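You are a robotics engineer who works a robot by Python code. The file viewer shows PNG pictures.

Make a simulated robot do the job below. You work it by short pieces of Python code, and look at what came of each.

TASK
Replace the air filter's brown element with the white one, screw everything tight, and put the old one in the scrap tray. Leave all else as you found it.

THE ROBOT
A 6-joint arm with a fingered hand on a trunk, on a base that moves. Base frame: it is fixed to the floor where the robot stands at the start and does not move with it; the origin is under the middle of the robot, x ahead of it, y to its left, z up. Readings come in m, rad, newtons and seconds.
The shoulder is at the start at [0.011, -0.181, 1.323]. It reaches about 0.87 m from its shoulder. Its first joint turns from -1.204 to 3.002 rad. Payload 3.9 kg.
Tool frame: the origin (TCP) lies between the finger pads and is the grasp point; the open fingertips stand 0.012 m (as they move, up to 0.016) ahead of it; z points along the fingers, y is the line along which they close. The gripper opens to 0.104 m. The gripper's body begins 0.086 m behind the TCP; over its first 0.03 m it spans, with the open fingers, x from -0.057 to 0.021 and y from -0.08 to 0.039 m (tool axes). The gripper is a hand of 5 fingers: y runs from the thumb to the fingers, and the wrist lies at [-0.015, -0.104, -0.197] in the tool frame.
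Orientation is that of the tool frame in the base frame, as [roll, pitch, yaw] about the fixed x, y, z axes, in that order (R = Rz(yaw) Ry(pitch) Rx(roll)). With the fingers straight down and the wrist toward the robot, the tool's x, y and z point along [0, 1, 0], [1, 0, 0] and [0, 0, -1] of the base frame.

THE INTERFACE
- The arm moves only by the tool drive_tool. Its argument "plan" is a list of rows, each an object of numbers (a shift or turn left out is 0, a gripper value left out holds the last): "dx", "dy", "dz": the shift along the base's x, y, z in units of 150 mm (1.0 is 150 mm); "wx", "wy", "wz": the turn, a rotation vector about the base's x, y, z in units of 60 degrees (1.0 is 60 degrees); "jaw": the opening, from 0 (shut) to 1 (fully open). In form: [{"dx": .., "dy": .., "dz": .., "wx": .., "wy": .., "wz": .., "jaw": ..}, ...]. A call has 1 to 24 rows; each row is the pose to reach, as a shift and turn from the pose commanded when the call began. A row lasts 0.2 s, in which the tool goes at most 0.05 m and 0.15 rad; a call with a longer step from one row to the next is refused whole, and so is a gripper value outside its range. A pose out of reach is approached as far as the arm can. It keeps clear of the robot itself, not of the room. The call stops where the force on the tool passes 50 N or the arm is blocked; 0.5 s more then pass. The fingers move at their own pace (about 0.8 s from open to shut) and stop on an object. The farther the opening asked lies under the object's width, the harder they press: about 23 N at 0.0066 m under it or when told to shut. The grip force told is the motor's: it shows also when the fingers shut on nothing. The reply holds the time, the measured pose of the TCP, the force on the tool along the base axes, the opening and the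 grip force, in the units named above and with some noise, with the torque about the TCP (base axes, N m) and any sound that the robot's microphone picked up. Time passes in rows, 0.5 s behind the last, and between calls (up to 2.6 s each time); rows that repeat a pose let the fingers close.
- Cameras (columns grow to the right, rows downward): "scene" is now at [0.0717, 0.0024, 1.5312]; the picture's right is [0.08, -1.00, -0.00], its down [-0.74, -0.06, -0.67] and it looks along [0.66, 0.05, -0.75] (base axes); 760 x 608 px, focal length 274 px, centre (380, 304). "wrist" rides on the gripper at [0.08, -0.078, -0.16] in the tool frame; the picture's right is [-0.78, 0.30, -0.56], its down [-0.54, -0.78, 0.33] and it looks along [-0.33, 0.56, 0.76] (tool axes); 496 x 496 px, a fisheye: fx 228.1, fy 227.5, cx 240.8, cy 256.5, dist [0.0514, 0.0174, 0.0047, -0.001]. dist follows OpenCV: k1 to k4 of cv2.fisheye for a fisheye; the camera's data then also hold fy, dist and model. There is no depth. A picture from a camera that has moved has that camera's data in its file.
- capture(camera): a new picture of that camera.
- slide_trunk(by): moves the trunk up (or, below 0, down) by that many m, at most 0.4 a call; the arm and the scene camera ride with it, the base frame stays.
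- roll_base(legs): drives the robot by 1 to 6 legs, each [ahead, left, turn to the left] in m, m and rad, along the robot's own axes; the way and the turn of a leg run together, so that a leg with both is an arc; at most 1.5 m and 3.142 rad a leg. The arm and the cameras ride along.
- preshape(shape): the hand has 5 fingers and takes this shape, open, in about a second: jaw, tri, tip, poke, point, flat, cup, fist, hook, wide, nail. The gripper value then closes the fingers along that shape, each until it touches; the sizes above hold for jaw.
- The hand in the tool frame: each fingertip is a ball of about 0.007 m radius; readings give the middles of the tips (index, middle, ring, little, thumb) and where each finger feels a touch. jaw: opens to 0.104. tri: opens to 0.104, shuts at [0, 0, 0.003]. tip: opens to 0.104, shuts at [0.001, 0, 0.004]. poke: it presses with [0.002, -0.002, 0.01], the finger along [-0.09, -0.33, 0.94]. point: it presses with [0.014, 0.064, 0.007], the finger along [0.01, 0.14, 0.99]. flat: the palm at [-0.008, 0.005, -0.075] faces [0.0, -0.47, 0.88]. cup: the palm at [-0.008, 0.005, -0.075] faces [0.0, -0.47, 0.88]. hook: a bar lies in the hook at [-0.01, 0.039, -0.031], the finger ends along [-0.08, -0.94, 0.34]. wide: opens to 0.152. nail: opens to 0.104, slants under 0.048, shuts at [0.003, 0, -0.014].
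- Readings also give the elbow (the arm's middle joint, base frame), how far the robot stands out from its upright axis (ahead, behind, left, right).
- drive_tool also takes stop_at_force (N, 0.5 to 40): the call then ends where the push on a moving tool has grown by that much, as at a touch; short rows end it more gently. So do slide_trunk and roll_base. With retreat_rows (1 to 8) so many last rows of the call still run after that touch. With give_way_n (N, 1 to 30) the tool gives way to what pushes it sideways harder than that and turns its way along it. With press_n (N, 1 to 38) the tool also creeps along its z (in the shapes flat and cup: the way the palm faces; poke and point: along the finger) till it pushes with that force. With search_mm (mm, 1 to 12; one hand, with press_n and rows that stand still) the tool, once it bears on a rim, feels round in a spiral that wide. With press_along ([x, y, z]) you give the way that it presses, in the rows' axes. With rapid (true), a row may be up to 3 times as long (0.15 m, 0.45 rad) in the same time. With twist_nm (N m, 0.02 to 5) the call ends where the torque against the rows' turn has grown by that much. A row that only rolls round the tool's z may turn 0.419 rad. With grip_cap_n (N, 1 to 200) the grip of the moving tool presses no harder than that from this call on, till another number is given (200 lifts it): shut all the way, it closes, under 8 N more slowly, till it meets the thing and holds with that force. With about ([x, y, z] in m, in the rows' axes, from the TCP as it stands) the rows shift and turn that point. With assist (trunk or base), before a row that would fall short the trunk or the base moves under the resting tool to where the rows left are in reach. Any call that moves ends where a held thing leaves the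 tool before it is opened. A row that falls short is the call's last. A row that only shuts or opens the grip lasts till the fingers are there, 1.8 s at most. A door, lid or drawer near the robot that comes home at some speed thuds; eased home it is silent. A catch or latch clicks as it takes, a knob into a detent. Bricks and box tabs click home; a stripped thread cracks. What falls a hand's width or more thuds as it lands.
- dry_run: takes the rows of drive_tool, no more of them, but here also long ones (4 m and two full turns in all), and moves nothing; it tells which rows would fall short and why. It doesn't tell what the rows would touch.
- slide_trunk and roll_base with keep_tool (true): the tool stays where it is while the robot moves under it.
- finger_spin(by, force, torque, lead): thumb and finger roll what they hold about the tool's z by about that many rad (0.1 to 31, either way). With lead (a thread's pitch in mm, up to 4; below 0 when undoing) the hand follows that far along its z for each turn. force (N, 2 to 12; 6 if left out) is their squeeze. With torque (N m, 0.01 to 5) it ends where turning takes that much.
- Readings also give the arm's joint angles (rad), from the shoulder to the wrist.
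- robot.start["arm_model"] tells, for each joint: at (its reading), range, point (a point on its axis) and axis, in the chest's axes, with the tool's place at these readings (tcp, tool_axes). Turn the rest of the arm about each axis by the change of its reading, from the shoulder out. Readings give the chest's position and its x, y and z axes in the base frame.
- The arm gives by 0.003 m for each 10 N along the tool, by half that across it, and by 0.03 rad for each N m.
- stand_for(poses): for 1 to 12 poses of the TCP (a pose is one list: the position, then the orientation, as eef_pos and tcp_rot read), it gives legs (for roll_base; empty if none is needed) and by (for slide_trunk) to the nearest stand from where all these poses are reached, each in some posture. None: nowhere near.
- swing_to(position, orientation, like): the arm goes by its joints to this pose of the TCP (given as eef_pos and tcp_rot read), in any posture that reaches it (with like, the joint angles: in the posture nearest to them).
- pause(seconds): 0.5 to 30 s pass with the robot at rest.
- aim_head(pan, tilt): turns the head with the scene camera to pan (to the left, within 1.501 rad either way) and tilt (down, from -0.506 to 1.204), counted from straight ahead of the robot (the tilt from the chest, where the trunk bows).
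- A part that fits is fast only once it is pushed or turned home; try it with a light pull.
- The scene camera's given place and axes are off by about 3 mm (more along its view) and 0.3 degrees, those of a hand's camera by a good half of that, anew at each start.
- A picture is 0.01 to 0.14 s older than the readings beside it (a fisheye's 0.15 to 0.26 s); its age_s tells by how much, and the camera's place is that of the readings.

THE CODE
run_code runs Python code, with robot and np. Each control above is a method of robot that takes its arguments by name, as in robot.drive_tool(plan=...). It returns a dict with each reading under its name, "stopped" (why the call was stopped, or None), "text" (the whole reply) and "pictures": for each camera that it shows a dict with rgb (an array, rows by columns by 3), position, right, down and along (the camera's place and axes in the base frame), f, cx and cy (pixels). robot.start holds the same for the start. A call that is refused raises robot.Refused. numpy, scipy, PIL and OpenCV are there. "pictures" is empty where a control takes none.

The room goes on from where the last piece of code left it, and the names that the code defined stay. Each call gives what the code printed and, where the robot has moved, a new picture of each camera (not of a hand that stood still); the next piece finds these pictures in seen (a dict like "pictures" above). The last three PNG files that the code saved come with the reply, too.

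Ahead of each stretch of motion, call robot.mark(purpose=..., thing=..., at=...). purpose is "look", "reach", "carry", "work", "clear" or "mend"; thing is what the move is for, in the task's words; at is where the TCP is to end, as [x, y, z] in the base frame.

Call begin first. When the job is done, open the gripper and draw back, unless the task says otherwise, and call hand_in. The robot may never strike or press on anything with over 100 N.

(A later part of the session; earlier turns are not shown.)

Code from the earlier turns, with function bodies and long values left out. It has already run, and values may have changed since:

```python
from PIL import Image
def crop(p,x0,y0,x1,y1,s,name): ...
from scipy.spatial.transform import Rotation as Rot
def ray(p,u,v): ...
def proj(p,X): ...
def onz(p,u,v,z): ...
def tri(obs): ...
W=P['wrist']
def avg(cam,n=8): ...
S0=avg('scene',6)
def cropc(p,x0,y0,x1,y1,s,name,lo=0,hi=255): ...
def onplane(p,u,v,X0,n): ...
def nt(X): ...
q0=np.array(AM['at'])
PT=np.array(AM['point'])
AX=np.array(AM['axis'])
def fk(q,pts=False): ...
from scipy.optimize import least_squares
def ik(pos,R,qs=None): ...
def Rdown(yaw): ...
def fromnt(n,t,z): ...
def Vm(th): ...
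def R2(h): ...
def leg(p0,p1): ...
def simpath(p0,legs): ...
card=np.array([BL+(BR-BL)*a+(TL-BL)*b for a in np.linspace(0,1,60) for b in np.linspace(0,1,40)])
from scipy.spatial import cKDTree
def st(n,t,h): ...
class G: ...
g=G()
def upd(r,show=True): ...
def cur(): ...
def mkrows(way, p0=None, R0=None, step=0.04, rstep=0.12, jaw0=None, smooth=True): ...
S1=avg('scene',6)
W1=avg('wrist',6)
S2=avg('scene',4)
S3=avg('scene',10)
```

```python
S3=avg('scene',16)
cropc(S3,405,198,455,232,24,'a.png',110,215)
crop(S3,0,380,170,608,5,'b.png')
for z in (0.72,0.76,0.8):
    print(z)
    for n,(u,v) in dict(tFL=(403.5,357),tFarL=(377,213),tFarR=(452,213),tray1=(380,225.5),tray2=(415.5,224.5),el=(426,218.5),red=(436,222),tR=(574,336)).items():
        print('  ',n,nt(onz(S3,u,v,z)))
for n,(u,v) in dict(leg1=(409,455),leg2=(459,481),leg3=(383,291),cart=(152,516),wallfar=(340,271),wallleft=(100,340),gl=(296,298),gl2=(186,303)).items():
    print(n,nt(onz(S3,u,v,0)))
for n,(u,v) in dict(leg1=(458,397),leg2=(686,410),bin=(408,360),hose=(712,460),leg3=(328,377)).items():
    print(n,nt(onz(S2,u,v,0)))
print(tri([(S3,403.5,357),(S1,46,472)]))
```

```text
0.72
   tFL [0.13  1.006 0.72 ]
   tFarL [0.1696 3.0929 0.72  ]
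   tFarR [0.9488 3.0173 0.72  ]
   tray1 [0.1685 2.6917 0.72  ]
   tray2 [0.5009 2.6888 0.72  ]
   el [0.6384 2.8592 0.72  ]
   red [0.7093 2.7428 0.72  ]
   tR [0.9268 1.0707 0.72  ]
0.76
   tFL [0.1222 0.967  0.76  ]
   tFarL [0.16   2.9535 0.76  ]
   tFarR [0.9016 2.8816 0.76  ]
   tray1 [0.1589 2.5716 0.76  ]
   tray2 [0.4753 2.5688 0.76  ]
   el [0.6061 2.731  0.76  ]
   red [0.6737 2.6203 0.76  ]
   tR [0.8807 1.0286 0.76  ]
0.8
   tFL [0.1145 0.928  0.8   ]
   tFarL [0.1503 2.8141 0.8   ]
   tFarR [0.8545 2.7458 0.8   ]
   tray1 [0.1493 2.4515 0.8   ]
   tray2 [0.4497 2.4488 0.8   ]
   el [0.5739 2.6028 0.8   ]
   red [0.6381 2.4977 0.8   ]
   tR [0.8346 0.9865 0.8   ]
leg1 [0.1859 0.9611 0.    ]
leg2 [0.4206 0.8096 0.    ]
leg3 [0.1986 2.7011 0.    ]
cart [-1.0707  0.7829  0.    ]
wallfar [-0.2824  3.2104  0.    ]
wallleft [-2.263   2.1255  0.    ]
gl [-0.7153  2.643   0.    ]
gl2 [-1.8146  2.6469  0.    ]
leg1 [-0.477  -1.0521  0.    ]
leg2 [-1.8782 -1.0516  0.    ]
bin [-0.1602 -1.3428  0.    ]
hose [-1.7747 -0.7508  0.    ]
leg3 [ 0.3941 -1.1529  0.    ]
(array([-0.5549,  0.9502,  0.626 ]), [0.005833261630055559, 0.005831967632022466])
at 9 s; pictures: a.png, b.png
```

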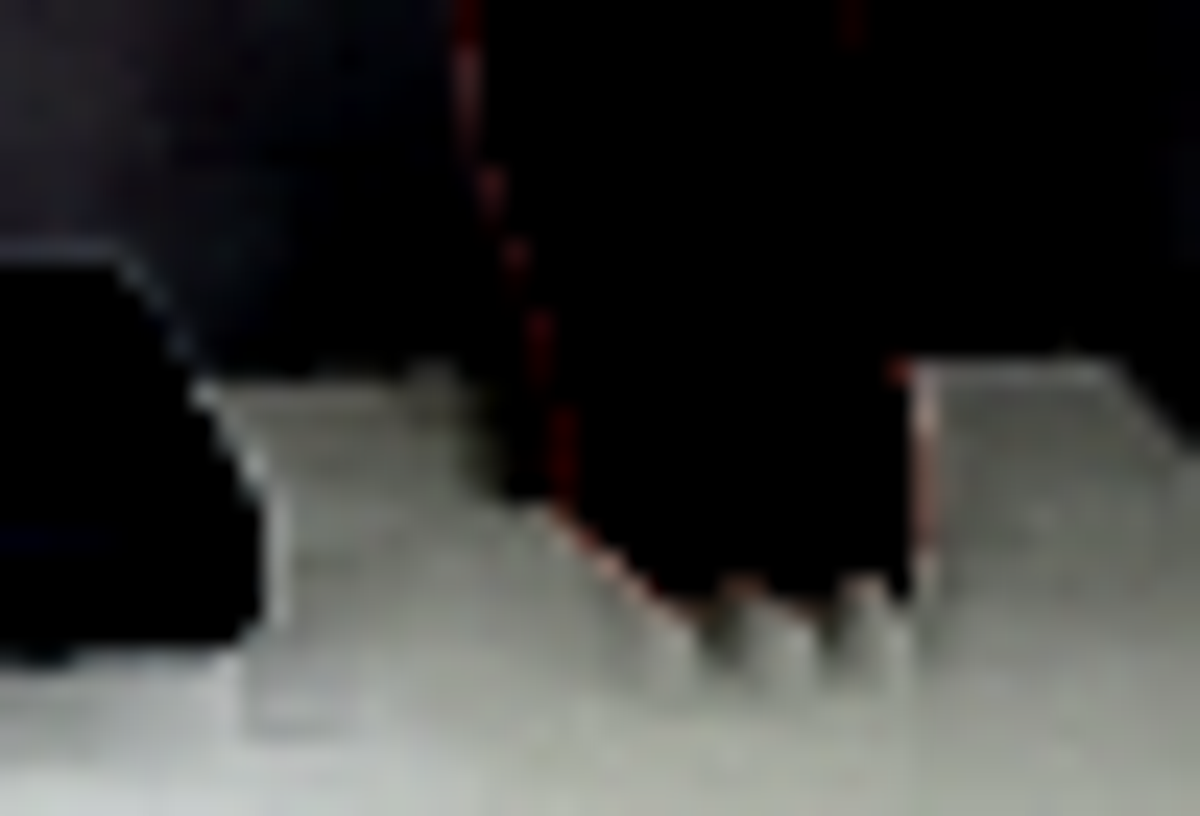

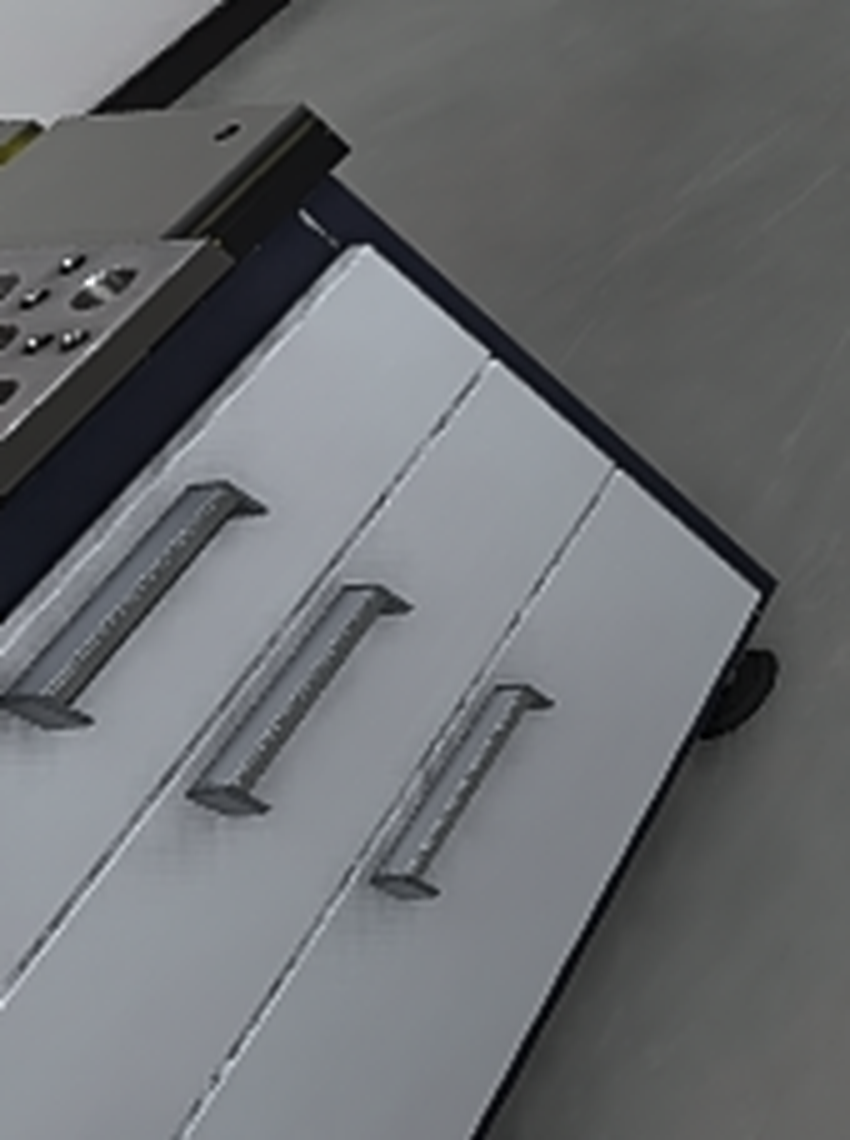

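```python
r=upd(robot.aim_head(pan=-0.3,tilt=0.85),False)
pts=dict(nip=[(S0,328.5,318.0),(S1,506.1,318.1),(W1,179.7,337.7)],
 bBL=[(S0,314.7,347.7),(S1,471.3,337.4),(W1,131.1,331.9)],
 bFL=[(S0,323.7,363.5),(S1,474.6,355.4),(W1,118.3,360.7)],
 bFR=[(S0,355.7,346.4),(S1,511.4,357.3),(W1,168.7,383.0)],
 bBR=[(S0,345.7,332.1),(W1,177.6,354.6)],
 red=[(S0,330.2,325.5),(S1,502.8,324.7),(W1,171.1,343.9)],
 brass=[(S0,355.0,367.8),(S1,503.9,375.8),(W1,141.3,408.1)],
 black=[(S0,336.6,313.4),(W1,192.0,324.3)])
for k,o in pts.items():
    X,e=tri(o);print(k,nt(X),np.round(e,4))
    X,e=tri([(a,u-(.5 if a is W1 else 0),v-(.5 if a is W1 else 0)) for a,u,v in o]);print('   ',nt(X),np.round(e,4))
print(nt(np.array(r['eef_pos'])),nt(W1['position']))
```

```text
nip [ 0.4891 -0.1724  0.9983] [0.002  0.0004 0.0024]
    [ 0.4899 -0.1724  0.9975] [0.0018 0.0001 0.0018]
bBL [ 0.5199 -0.123   0.8652] [0.002  0.0006 0.0017]
    [ 0.5199 -0.1225  0.8654] [0.0016 0.0008 0.0008]
bFL [ 0.4591 -0.1226  0.8656] [0.0024 0.0005 0.0019]
    [ 0.4593 -0.1222  0.8655] [0.002  0.0009 0.0012]
bFR [ 0.457  -0.2219  0.8694] [0.0021 0.0003 0.0021]
    [ 0.4578 -0.222   0.8681] [0.0019 0.0005 0.0013]
bBR [ 0.516  -0.2221  0.871 ] [0.0024 0.0024]
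    [ 0.5184 -0.2226  0.8672] [0.0019 0.0019]
red [ 0.4854 -0.171   0.9743] [0.0024 0.001  0.0021]
    [ 0.486  -0.1709  0.9735] [0.0023 0.001  0.0015]
brass [ 0.3964 -0.1857  0.8747] [0.0026 0.0003 0.0024]
    [ 0.3969 -0.1856  0.8738] [0.0023 0.0007 0.0017]
black [ 0.589  -0.2304  0.8795] [0.0023 0.0023]
    [ 0.5934 -0.2317  0.8735] [0.0019 0.0019]
[ 0.4656 -0.1592  1.1575] [ 0.3459 -0.0769  1.2864]
at 11 s; pictures: scene, wrist
```

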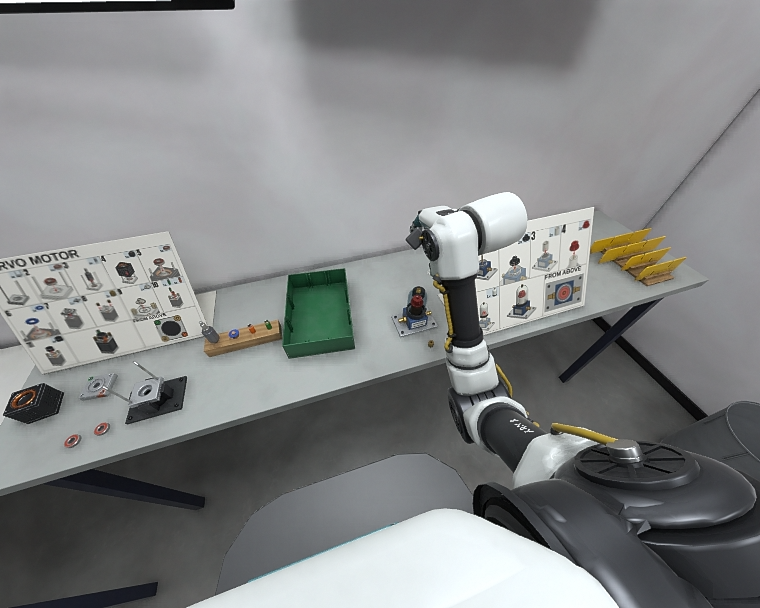

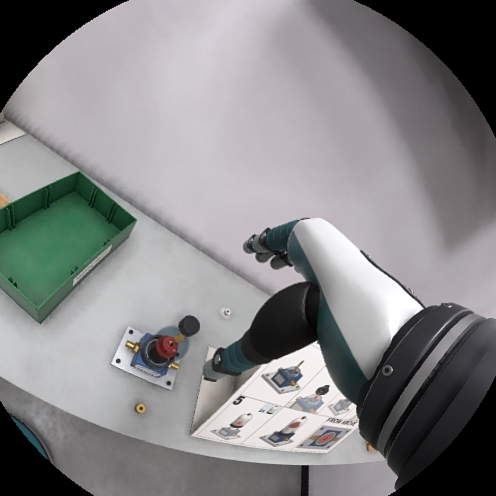

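```python
H=0.66
FA=np.array([0.4888,-0.1723])
def fa(z,dn=0,dt=0): return fromnt(FA[0]+dn,FA[1]+dt,z)
robot.mark(purpose='reach',thing="air filter's clear bowl",at=fa(0.96).tolist())
r=upd(robot.preshape(shape='tip')); print(r['fingertips'])
r=upd(robot.drive_tool(plan=mkrows([(fa(1.04),Rdown(H))],step=0.025,rstep=0.08)))
print(r['text'])
W2=avg('wrist',6);S4=avg('scene',6)
crop(W2,120,200,330,410,5,'a.png')
crop(S4,380,250,480,360,9,'b.png')
```

```text
{'stopped': None, 'clock': 12.2, 'eef_pos': [0.4654, 0.1596, 1.1575], 'tcp_rot': [2.845, 0.002, 2.221], 'ft_force': [0.1, 0.4, 0.0], 'torque': [-0.01, -0.02, -0.01], 'opening': 0.1033, 'grasp_force': 0.1}
[[0.0011, 0.0586, 0.0035], [-0.0086, -0.003, -0.0452], [-0.0243, -0.0068, -0.0521], [-0.0367, -0.0088, -0.0566], [-0.0006, -0.0594, 0.0024]]
{'stopped': None, 'clock': 13.8, 'eef_pos': [0.4903, 0.1637, 1.0406], 'tcp_rot': [-3.141, -0.003, 2.23], 'ft_force': [0.0, 0.7, 0.0], 'torque': [0.02, 0.01, -0.01], 'opening': 0.1043, 'grasp_force': 0.1}
clock: 13.8
eef_pos: [0.4903, 0.1637, 1.0406]
tcp_rot: [-3.141, -0.003, 2.23]
ft_force: [0.0, 0.7, 0.0]
torque: [0.02, 0.01, -0.01]
opening: 0.1043
grasp_force: 0.1
shape: tip
fingertips: [[0.0, 0.0579, 0.0015], [-0.0087, -0.0047, -0.0478], [-0.0248, -0.0069, -0.055], [-0.0353, -0.0092, -0.0611], [-0.0003, -0.0598, 0.0012]]
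joint angles: [0.457, 0.187, 0.0, 1.911, 0.192, -1.714, 0.056]
elbow: [0.1969, -0.0158, 1.0433]
joints allow a turn about the tool's z of: [1.571, -1.396]
trunk travel left (down, up): [-0.425, 0.032]
robot x, y, heading: [-0.0948, 0.0682, 0.645]
stands out: [0.591, 0.311, 0.286, 0.34]
chest position: [-0.1122, 0.0501, 1.3225]
chest axes: [[0.7962, 0.605, -0.0046], [-0.605, 0.7963, 0.0024], [0.0051, 0.0008, 1.0]]
head pan, tilt: [-0.3, 0.852]
at 14 s; pictures: scene, wrist, a.png, b.png
```

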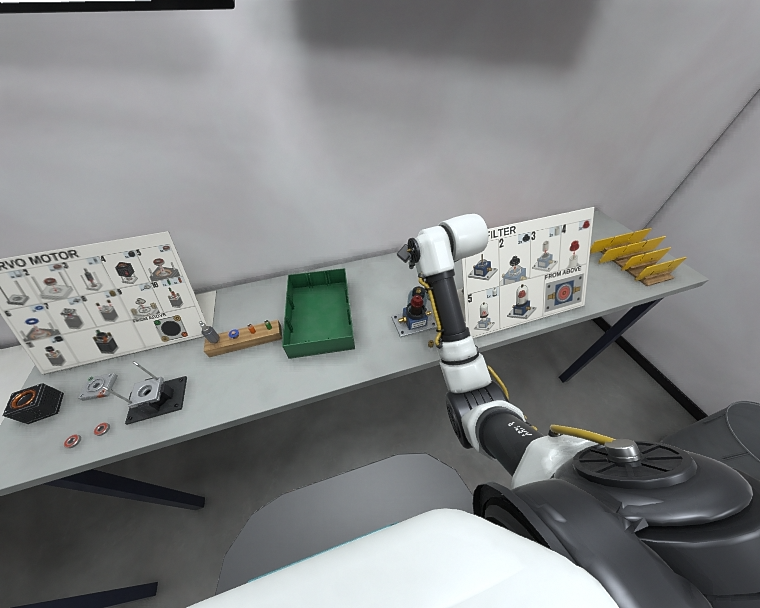

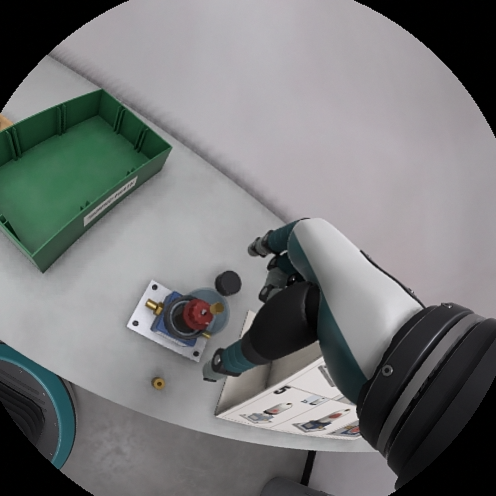

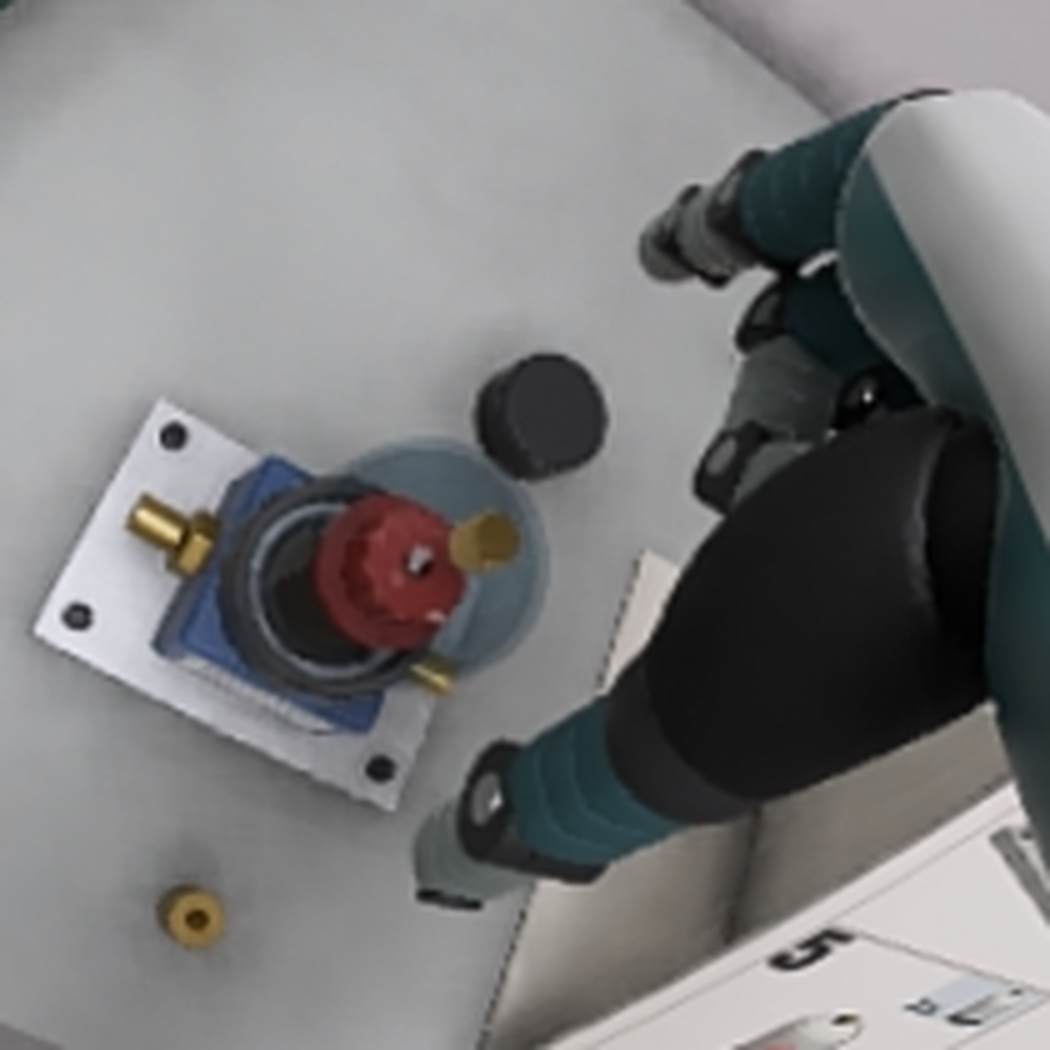

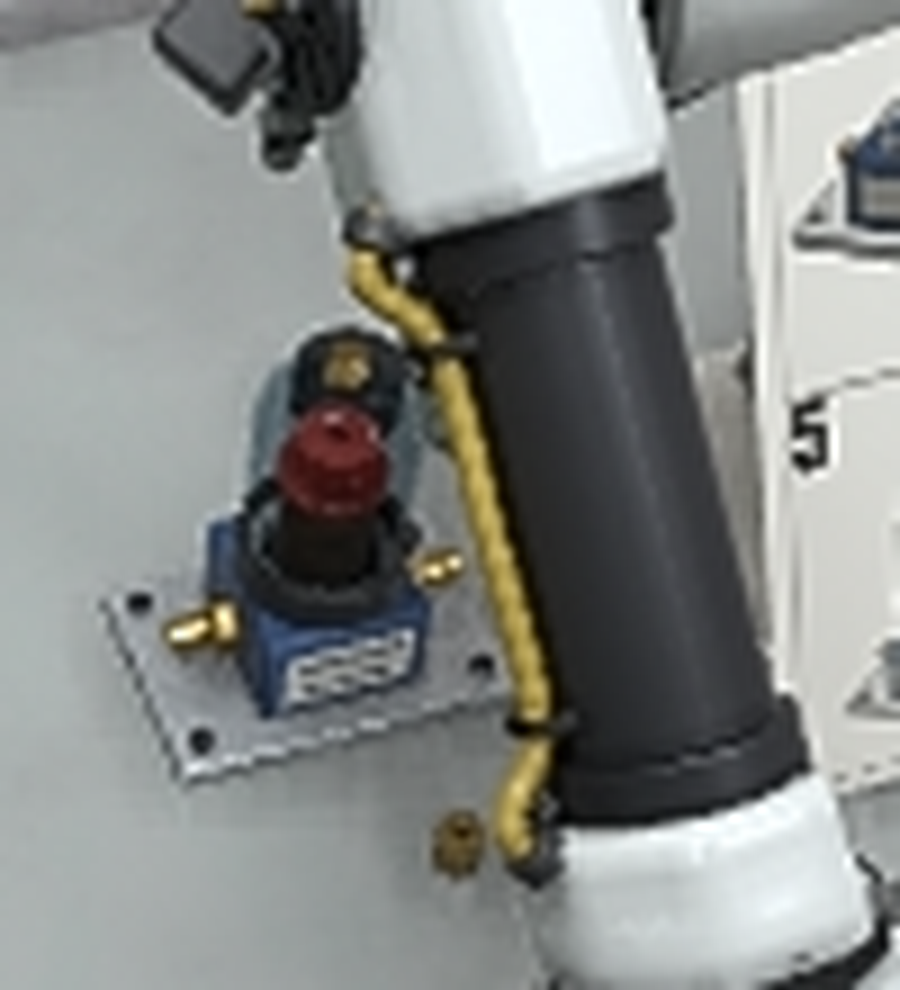

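```python
from PIL import ImageDraw
def w2(u,v): return (W2,120+u/5-.5,200+v/5-.5)
def s4(u,v): return (S4,380+u/9,250+v/9)
def fx(o): return [(a,u-(.5 if a is W1 else 0),v-(.5 if a is W1 else 0)) for a,u,v in o]
add=dict(bBL=[w2(173,436),s4(140,603)],bFL=[w2(77,617),s4(202,740)],bFR=[w2(379,768),s4(483,664)],red=[w2(419,562),s4(338,428)],nip=[w2(484,541),s4(347,367)],brass=[w2(197,918),s4(461,832)])
for k,o in add.items():
    X,e=tri(fx(pts[k])+o);print(k,nt(X),np.round(e,4))
    X,e=tri(fx(pts[k])[1:]+o);print('    noS0',nt(X),np.round(e,4))
    X,e=tri(fx(pts[k])[2:]+o[:1]);print('    wrist',nt(X),np.round(e,4))
def overlay(p,box,s,circles,name,points=()):
    x0,y0,x1,y1=box
    im=Image.fromarray(p['rgb']).crop(box).resize((int((x1-x0)*s),int((y1-y0)*s)),Image.BICUBIC);d=ImageDraw.Draw(im)
    off=.5 if p.get('model')=='fisheye' else 0
    for c in circles:
        C,rad=np.array(c[0]),c[1];col=c[2] if len(c)>2 else 'yellow'
        a=np.linspace(0,2*np.pi,48,endpoint=False);uv=proj(p,C+rad*np.c_[np.cos(a),np.sin(a),0*a])
        for u,v in uv:
            x,y=(u+off-x0)*s,(v+off-y0)*s;d.ellipse([x-1,y-1,x+1,y+1],fill=col)
    for X in points:
        u,v=proj(p,X)[0];x,y=(u+off-x0)*s,(v+off-y0)*s;d.line([x-6,y,x+6,y],fill='lime');d.line([x,y-6,x,y+6],fill='lime')
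    im.save(name)
cs=[(fa(1.003),0.005),(fa(0.97),0.026,'cyan'),(fa(0.98),0.023,'cyan'),(fa(0.975),0.011,'white'),(fa(0.958),0.018,'white'),(fa(0.917),0.03,'lime')]
overlay(W2,(145,275,245,360),11,cs,'a.png');overlay(S4,(395,280,440,340),18,cs,'b.png');overlay(S0,(308,305,362,370),16,cs,'c.png')
```

```text
bBL [ 0.5188 -0.1228  0.8663] [0.002  0.0006 0.0008 0.0029 0.0009]
    noS0 [ 0.5191 -0.1235  0.8658] [0.0008 0.0007 0.0025 0.0014]
    wrist [ 0.5089 -0.1216  0.8923] [0.0012 0.0012]
bFL [ 0.4576 -0.1223  0.868 ] [0.0024 0.0002 0.0013 0.0033 0.0012]
    noS0 [ 0.4579 -0.123   0.8675] [0.0007 0.001  0.0029 0.0018]
    wrist [ 0.4531 -0.122   0.8886] [0.0012 0.0012]
bFR [ 0.4561 -0.2214  0.8711] [0.0022 0.0004 0.0013 0.0029 0.001 ]
    noS0 [ 0.4565 -0.2221  0.8709] [0.0009 0.0009 0.0025 0.0015]
    wrist [ 0.452  -0.2154  0.8925] [0.0007 0.0007]
red [ 0.486  -0.1713  0.9737] [0.0026 0.0009 0.0011 0.0031 0.0018]
    noS0 [ 0.4865 -0.172   0.9737] [0.0008 0.0004 0.0026 0.0024]
    wrist [ 0.4804 -0.1686  0.9884] [0.0008 0.0008]
nip [ 0.4883 -0.1724  0.9993] [0.0021 0.0008 0.0015 0.0039 0.0022]
    noS0 [ 0.4898 -0.1739  0.997 ] [0.0013 0.0008 0.0035 0.0026]
    wrist [ 0.4786 -0.1665  1.0221] [0.0007 0.0007]
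brass [ 0.3958 -0.1855  0.8758] [0.0027 0.0003 0.0016 0.0038 0.0019]
    noS0 [ 0.396  -0.1864  0.8754] [0.0009 0.001  0.0032 0.0025]
    wrist [ 0.3952 -0.1832  0.8928] [0.001 0.001]
at 14 s; pictures: a.png, b.png, c.png
```

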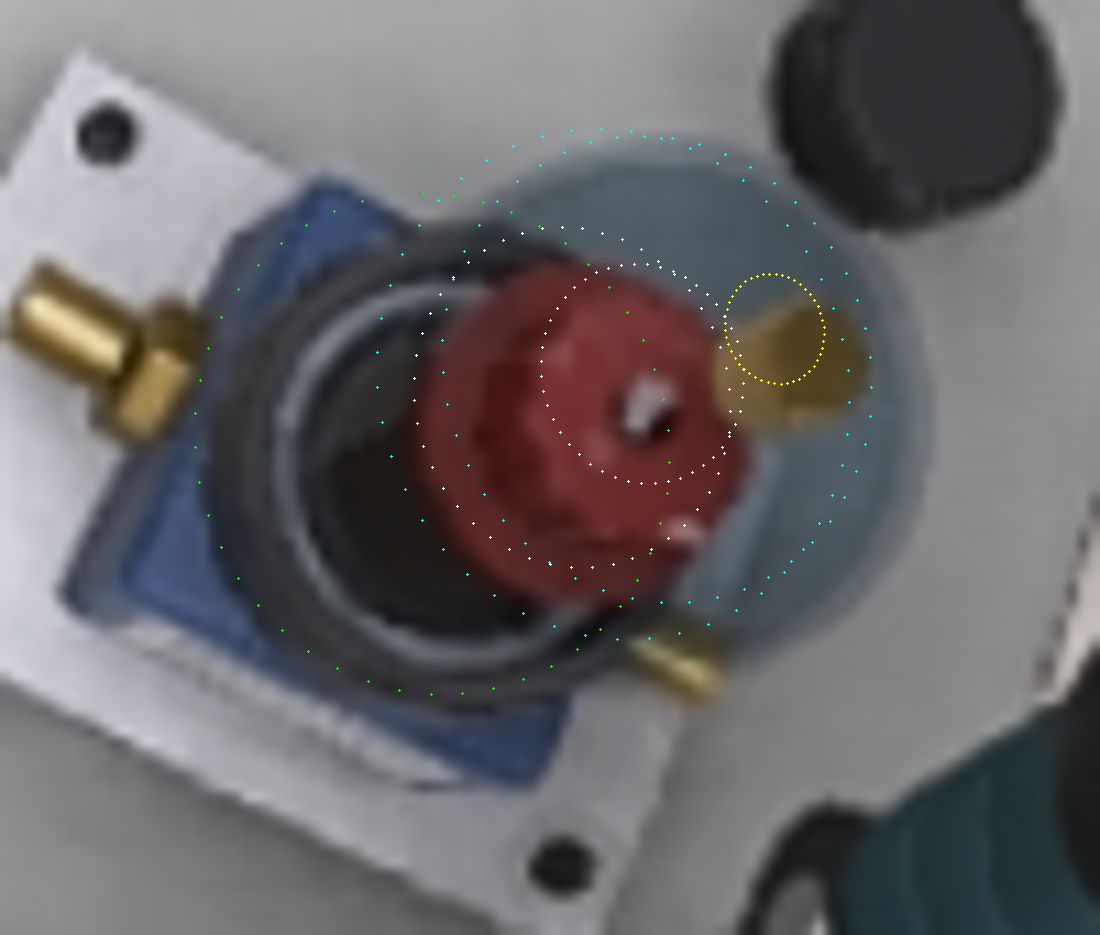

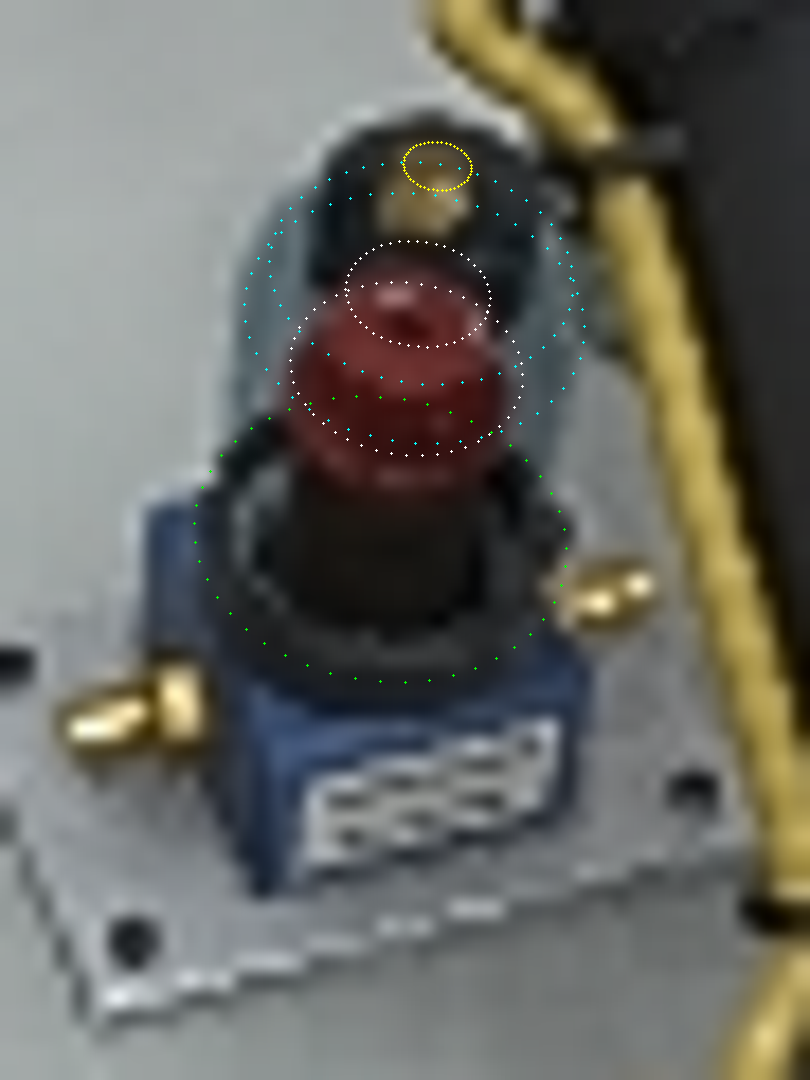

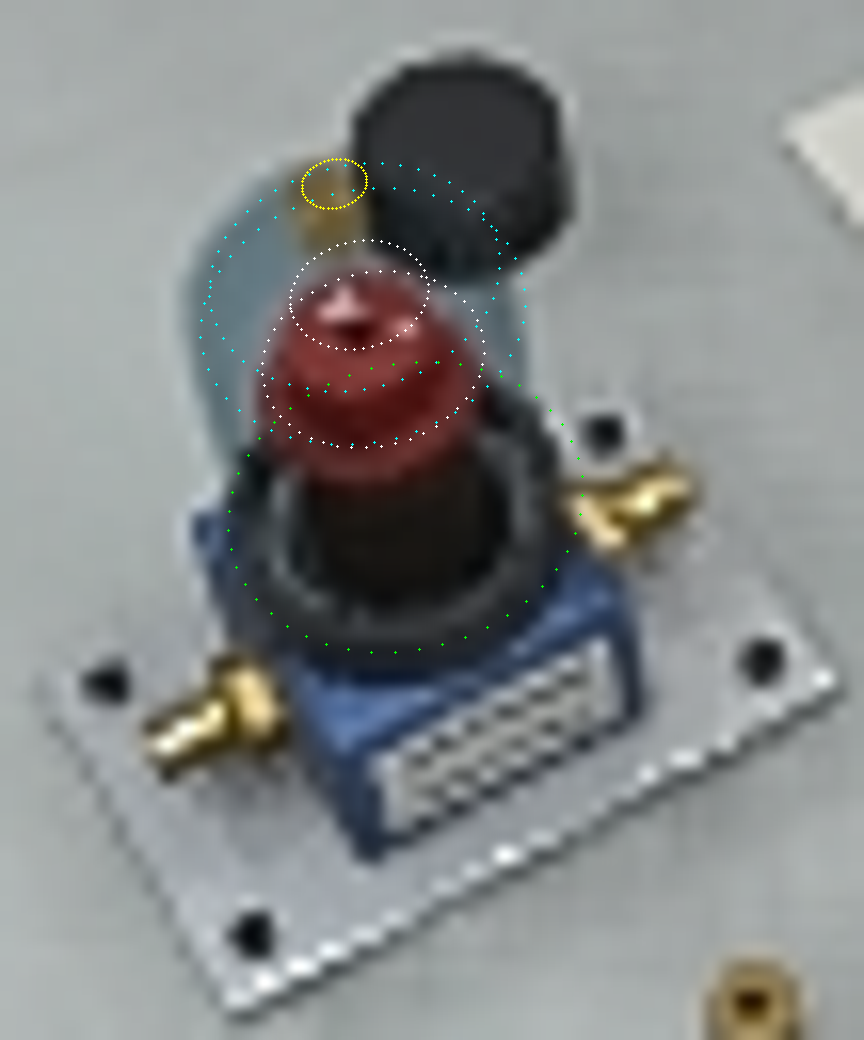

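```python
def blob(p,u,v,rad=3.5,dark=True):
    a=p['rgb'].astype(float).mean(2); off=0 if p.get('model')=='fisheye' else .5
    for it in range(4):
        yy,xx=np.mgrid[int(v-8):int(v+9),int(u-8):int(u+9)]
        d=np.hypot(xx+off-u,yy+off-v);sub=a[yy,xx]
        bg=np.median(sub[(d>rad)&(d<rad+1.5)]); lo=sub[d<rad].min()
        w=np.clip((bg-sub)/(bg-lo)-0.3,0,None)*(d<rad)
        u=(w*(xx+off)).sum()/w.sum();v=(w*(yy+off)).sum()/w.sum()
    return u,v
obs={}
for k in ('bBL','bFL','bFR','bBR'):
    o=fx(pts[k])+add.get(k,[])
    if k=='bBR': o=o[:1]
    obs[k]=[(p,*blob(p,u,v,4 if p.get('model') else 2.6)) for p,u,v in o]
    print(k,[(round(a[1]-b[1],2),round(a[2]-b[2],2)) for a,b in zip(obs[k],o)])
del obs['bBR']
obs['brass']=fx(pts['brass'])+add['brass']
obs['cardBL']=[(S0,391.3,355.5),(W,17.5,236),(W1,190.0,434.5),(W2,214.5,414.5)]
def corr(p,x):
    q=dict(p);Rm=np.array([p['right'],p['down'],p['along']]).T
    q['position']=p['position']+Rm@x[:3];Rn=Rm@Rot.from_rotvec(x[3:6]).as_matrix()
    q['right'],q['down'],q['along']=Rn.T;return q
def BA(obs,show=True):
    ks=list(obs);X0=np.array([tri(obs[k])[0] for k in ks])
    def f(x):
        res=[x[0:3]/np.array([.003,.003,.005]),x[3:6]/.005,x[6:9]/.002,x[9:12]/.003]
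        for i,k in enumerate(ks):
            for p,u,v in obs[k]:
                q=corr(p,x[6:12] if p.get('model') else x[:6])
                res.append((proj(q,x[12+3*i:15+3*i])[0]-[u,v])/0.4)
        return np.concatenate(res)
    s=least_squares(f,np.r_[np.zeros(12),X0.ravel()])
    if show:
        print('scene',s.x[:6],'wrist',s.x[6:12]);print(np.round(s.fun[12:]*.4,1))
        for i,k in enumerate(ks): print(k,nt(s.x[12+3*i:15+3*i]))
    return s.x
xb=BA(obs)
p_,R_=cur()
ft=np.array(g.r['fingertips'])
overlay(W2,(180,220,320,400),6,[],'a.png',[p_+R_@f for f in ft]+[p_])
for i in range(4):
    q=robot.capture(camera='wrist')['pictures']['wrist'];print(q['position'],q['along'])
print(R_.T@(W2['position']-p_),R_.T@W2['along'],R_.T@W2['right'])
```

```text
bBL [(np.float64(0.12), np.float64(0.09)), (np.float64(0.01), np.float64(-0.02)), (np.float64(0.21), np.float64(-0.03)), (np.float64(0.19), np.float64(0.09)), (np.float64(-0.02), np.float64(-0.01))]
bFL [(np.float64(0.16), np.float64(-0.0)), (np.float64(0.02), np.float64(-0.11)), (np.float64(-0.0), np.float64(0.07)), (np.float64(0.24), np.float64(0.02)), (np.float64(-0.07), np.float64(0.12))]
bFR [(np.float64(0.05), np.float64(-0.05)), (np.float64(0.06), np.float64(0.07)), (np.float64(0.2), np.float64(-0.08)), (np.float64(0.29), np.float64(0.21)), (np.float64(-0.07), np.float64(0.08))]
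bBR [(np.float64(0.13), np.float64(0.03))]
scene [ 0.0004 -0.0024 -0.0037  0.0041  0.0013  0.0028] wrist [-0.001  -0.004  -0.0021 -0.0022  0.0027 -0.0045]
[-0.2  0.   0.1  0.1  0.3  0.4 -0.2 -0.4  0.1 -0.  -0.  -0.   0.1  0.1  0.4  0.4 -0.4 -0.5  0.2 -0.  -0.2 -0.  -0.1 -0.1  0.4  0.5 -0.2 -0.2 -0.1
  0.1  0.2 -0.3 -0.  -0.   0.4  0.4 -0.5 -0.4  0.2 -0.2 -0.3  0.2  0.1 -0.2  0.5  0.  -0.5  0.1]
bBL [ 0.5152 -0.1219  0.8798]
bFL [ 0.4564 -0.1219  0.8783]
bFR [ 0.4561 -0.2209  0.8785]
brass [ 0.3962 -0.1852  0.8831]
cardBL [ 0.3782 -0.2894  0.872 ]
[0.382  0.1782 1.2008] [ 0.6415  0.0766 -0.7633]
[0.382  0.1782 1.2008] [ 0.6415  0.0766 -0.7633]
[0.382  0.1782 1.2008] [ 0.6415  0.0766 -0.7633]
[0.382  0.1782 1.2008] [ 0.6415  0.0766 -0.7633]
[ 0.0783 -0.0768 -0.1599] [-0.3346  0.5545  0.762 ] [-0.775   0.298  -0.5572]
at 14 s; pictures: a.png
```

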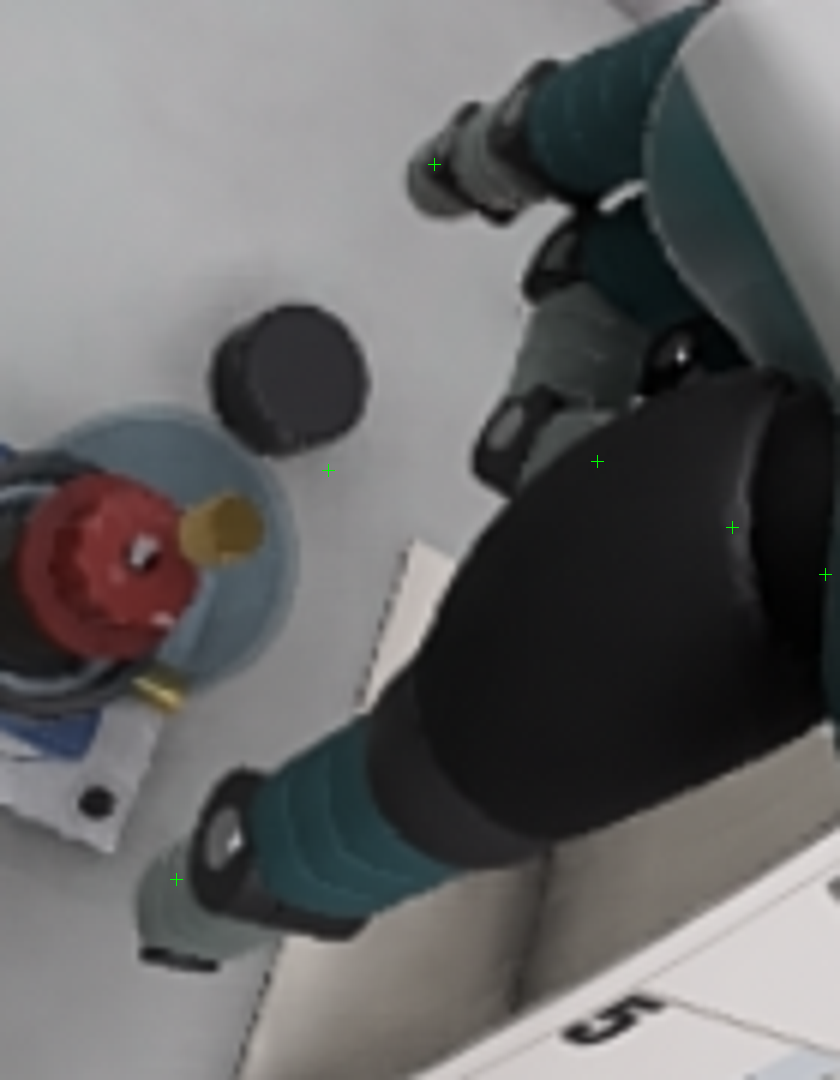

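```python
known=[(W2,p_+R_@np.array([0.0003,0.0582,0.0025]),254,248.8,1.0),(W2,p_+R_@np.array([-0.0004,-0.0596,0.002]),211.2,371.5,1.2)]
def BA(obs,known,show=True):
    ks=list(obs);X0=np.array([tri(obs[k])[0] for k in ks])
    def f(x):
        res=[x[0:3]/np.array([.003,.003,.005]),x[3:6]/.005,x[6:9]/.0025,x[9:12]/.003]
        for p,X,u,v,sg in known: res.append((proj(corr(p,x[6:12] if p.get('model') else x[:6]),X)[0]-[u,v])/sg)
        for i,k in enumerate(ks):
            for p,u,v in obs[k]:
                q=corr(p,x[6:12] if p.get('model') else x[:6])
                res.append((proj(q,x[12+3*i:15+3*i])[0]-[u,v])/0.4)
        return np.concatenate(res)
    s=least_squares(f,np.r_[np.zeros(12),X0.ravel()])
    if show:
        print('scene',s.x[:6],'wrist',s.x[6:12]);print(np.round(s.fun[12:],1))
        for i,k in enumerate(ks): print(k,nt(s.x[12+3*i:15+3*i]))
    return s.x
obs['nip']=fx(pts['nip'])+add['nip'];obs['red']=fx(pts['red'])+add['red']
xb=BA(obs,known)
def C(p): return corr(p,xb[6:12] if p.get('model') else xb[:6])
FA=(nt(xb[12:15])+nt(xb[18:21]))[:2]/2;print(FA)
cs=[(fa(1.012),0.005),(fa(1.002),0.005),(fa(0.978),0.026,'cyan'),(fa(0.99),0.022,'cyan'),(fa(0.98),0.011,'white'),(fa(0.963),0.018,'white'),(fa(0.925),0.029,'lime')]
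overlay(C(W2),(145,275,245,360),11,cs,'a.png');overlay(C(S4),(395,280,440,340),18,cs,'b.png');overlay(C(S0),(308,305,362,370),16,cs,'c.png')
```

```text
scene [-0.0009 -0.0019 -0.0026  0.0034  0.0013  0.0016] wrist [-0.0026 -0.0045 -0.0002 -0.0043  0.0023 -0.0057]
[-0.7  1.8  0.1 -1.4 -0.2  0.1  0.7  0.4  0.4  1.  -0.6 -1.3  0.7 -0.   0.2 -0.1  0.5  0.1  0.6  1.2 -1.1 -1.5  0.9 -0.1 -0.5 -0.1 -0.2 -0.3  0.7
  1.3 -0.3 -0.7  0.   0.1  0.5 -0.7  0.  -0.1  0.7  1.2 -1.3 -1.1  0.6 -0.5 -0.2  0.8  0.1 -0.5  1.2  0.3 -0.9 -0.1 -0.5  0.5 -0.3 -0.3  1.2  1.1
 -0.7 -0.5  0.2 -0.5 -1.1 -0.6 -1.1  0.8  1.3 -0.  -0.3  0.3  0.1  0.4]
bBL [ 0.5152 -0.121   0.8787]
bFL [ 0.4567 -0.1211  0.877 ]
bFR [ 0.4563 -0.2197  0.8777]
brass [ 0.3966 -0.1843  0.8819]
cardBL [ 0.3786 -0.289   0.8698]
nip [ 0.4873 -0.1699  1.0064]
red [ 0.4854 -0.169   0.9804]
[ 0.4857 -0.1704]
at 14 s; pictures: a.png, b.png, c.png
```

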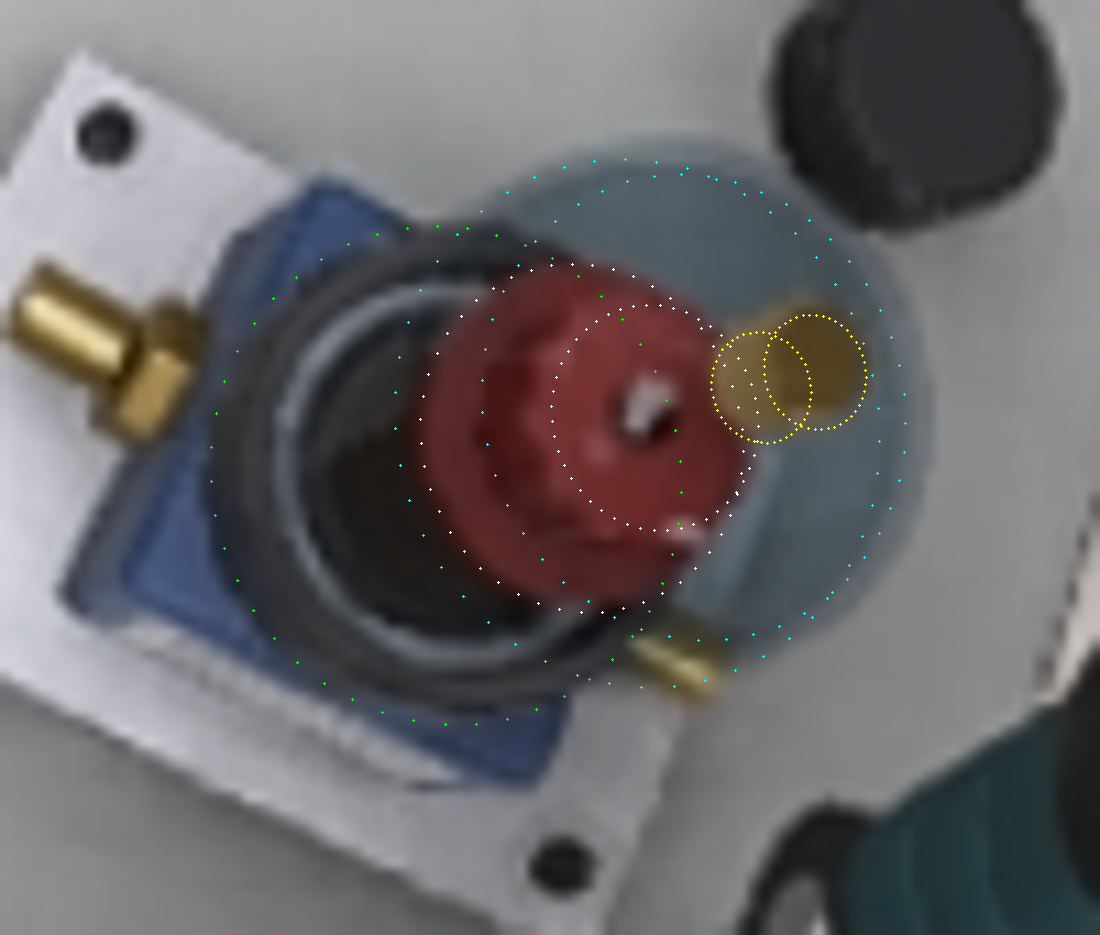

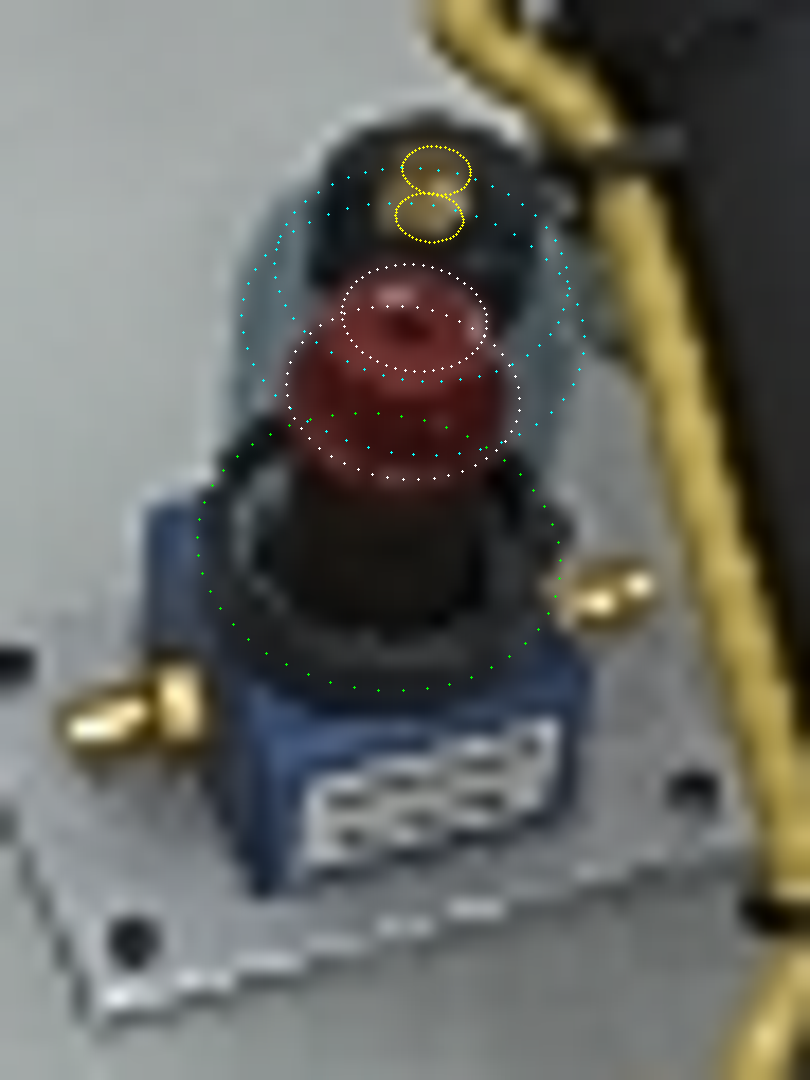

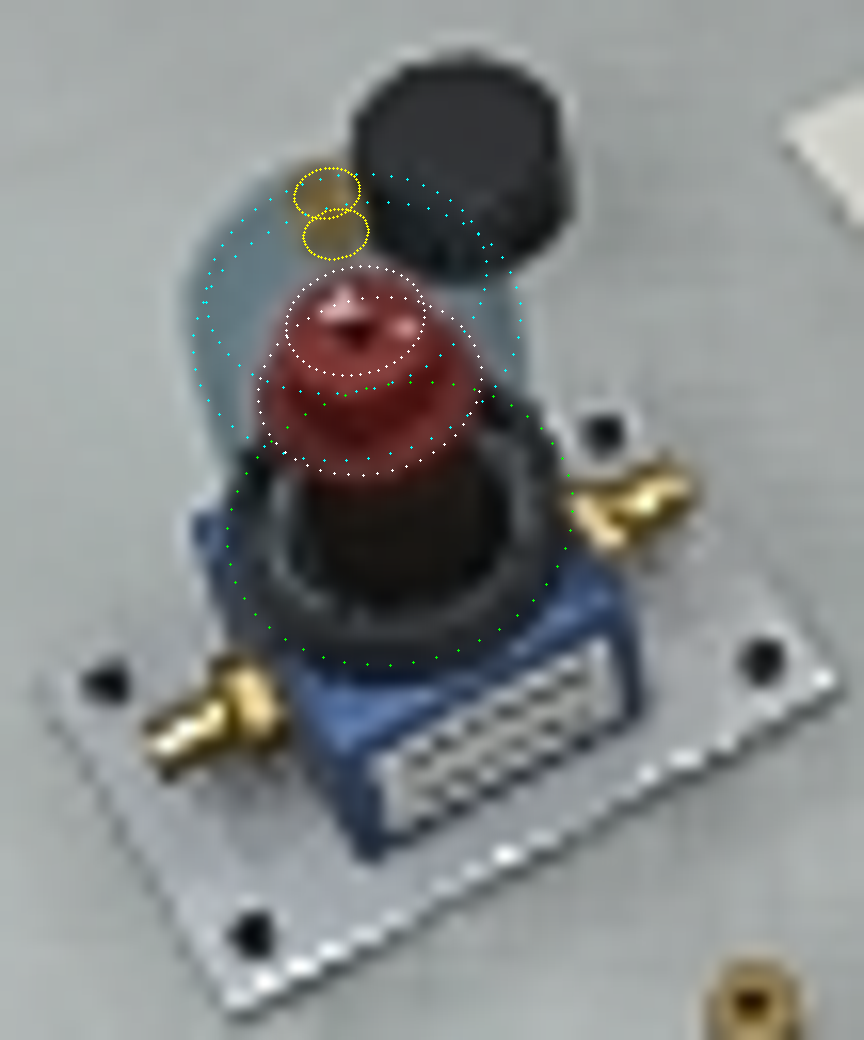

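```python
FA=np.array([0.4863,-0.1701]); zb=0.869
card=card+[0,0,0.005];kt=cKDTree(card)
def chest():
    return np.array(g.r['chest position']),np.array(g.r['chest axes']).T
def fkall(q):
    T=np.eye(4);ps=[];axs=[]
    for i in range(7):
        ps.append(T[:3,:3]@PT[i]+T[:3,3]);axs.append(T[:3,:3]@AX[i])
        if np.linalg.norm(AX[i])<.5: continue
        R=Rot.from_rotvec(AX[i]/np.linalg.norm(AX[i])*(q[i]-q0[i])).as_matrix()
        M=np.eye(4);M[:3,:3]=R;M[:3,3]=PT[i]-R@PT[i];T=T@M
    return np.array(ps),np.array(axs)
def check(X,R,q=None):
    cp,cR=chest(); q,e=ik(cR.T@(X-cp),cR.T@R,np.array(g.r['joint angles']) if q is None else q)
    ps,axs=fkall(q);ps=ps@cR.T+cp;axs=axs@cR.T
    mot=np.array([ps[5]+axs[5]*s for s in np.linspace(-0.1,0.1,11)])
    return q,e,ps,axs,kt.query(mot)[0].min()-0.05
q,e,ps,axs,d=check(*cur())
overlay(S4,(380,190,520,400),5,[],'a.png',[ps[5]+axs[5]*s for s in (-0.1,-0.05,0,0.05,0.1)]+[ps[3],ps[4],ps[6]])
for y in (-1.5,-1.2,-0.6,0,0.3,0.6,0.9,1.2):
    q,e,ps,axs,d=check(fa(0.968),Rdown(H+y));print(y,q,round(e,4),nt(ps[5]),nt(axs[5]),round(d,3))
```

```text
-1.5 [ 0.5611 -0.1332  0.      1.3353 -0.7843 -1.7993  1.3344] 0.0 [ 0.4639 -0.067   1.1653] [-0.1788 -0.7911  0.585 ] 0.141
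-1.2 [ 0.4785 -0.1242  0.      1.4863 -0.7188 -1.6743  1.0485] 0.0 [ 0.4344 -0.0782  1.1653] [-0.2143 -0.826   0.5215] 0.145
-0.6 [ 0.3648 -0.029   0.      1.7233 -0.3701 -1.5261  0.502 ] 0.0 [ 0.3916 -0.1236  1.1652] [-0.1779 -0.9406  0.2895] 0.132
0 [ 0.3254  0.1745  0.      1.8286  0.1719 -1.5008  0.0358] 0.0 [ 0.3818 -0.1852  1.1652] [ 0.0284 -0.9994  0.0215] 0.095
0.3 [ 0.3408  0.2828  0.      1.8121  0.4562 -1.5065 -0.1947] 0.0 [ 0.3909 -0.2154  1.1652] [ 0.1422 -0.983  -0.1165] 0.07
0.6 [ 0.3881  0.3617  0.      1.7448  0.7078 -1.5444 -0.4538] 0.0 [ 0.4085 -0.2415  1.1652] [ 0.2184 -0.9395 -0.2638] 0.041
0.9 [ 0.4677  0.3958  0.      1.6306  0.8933 -1.6358 -0.7378] 0.0 [ 0.4331 -0.2613  1.1652] [ 0.2455 -0.8808 -0.4048] 0.01
1.2 [ 0.5717  0.3877  0.      1.4788  0.9903 -1.7746 -1.0318] 0.0 [ 0.4624 -0.2729  1.1652] [ 0.2299 -0.8249 -0.5165] -0.019
at 14 s; pictures: a.png
```

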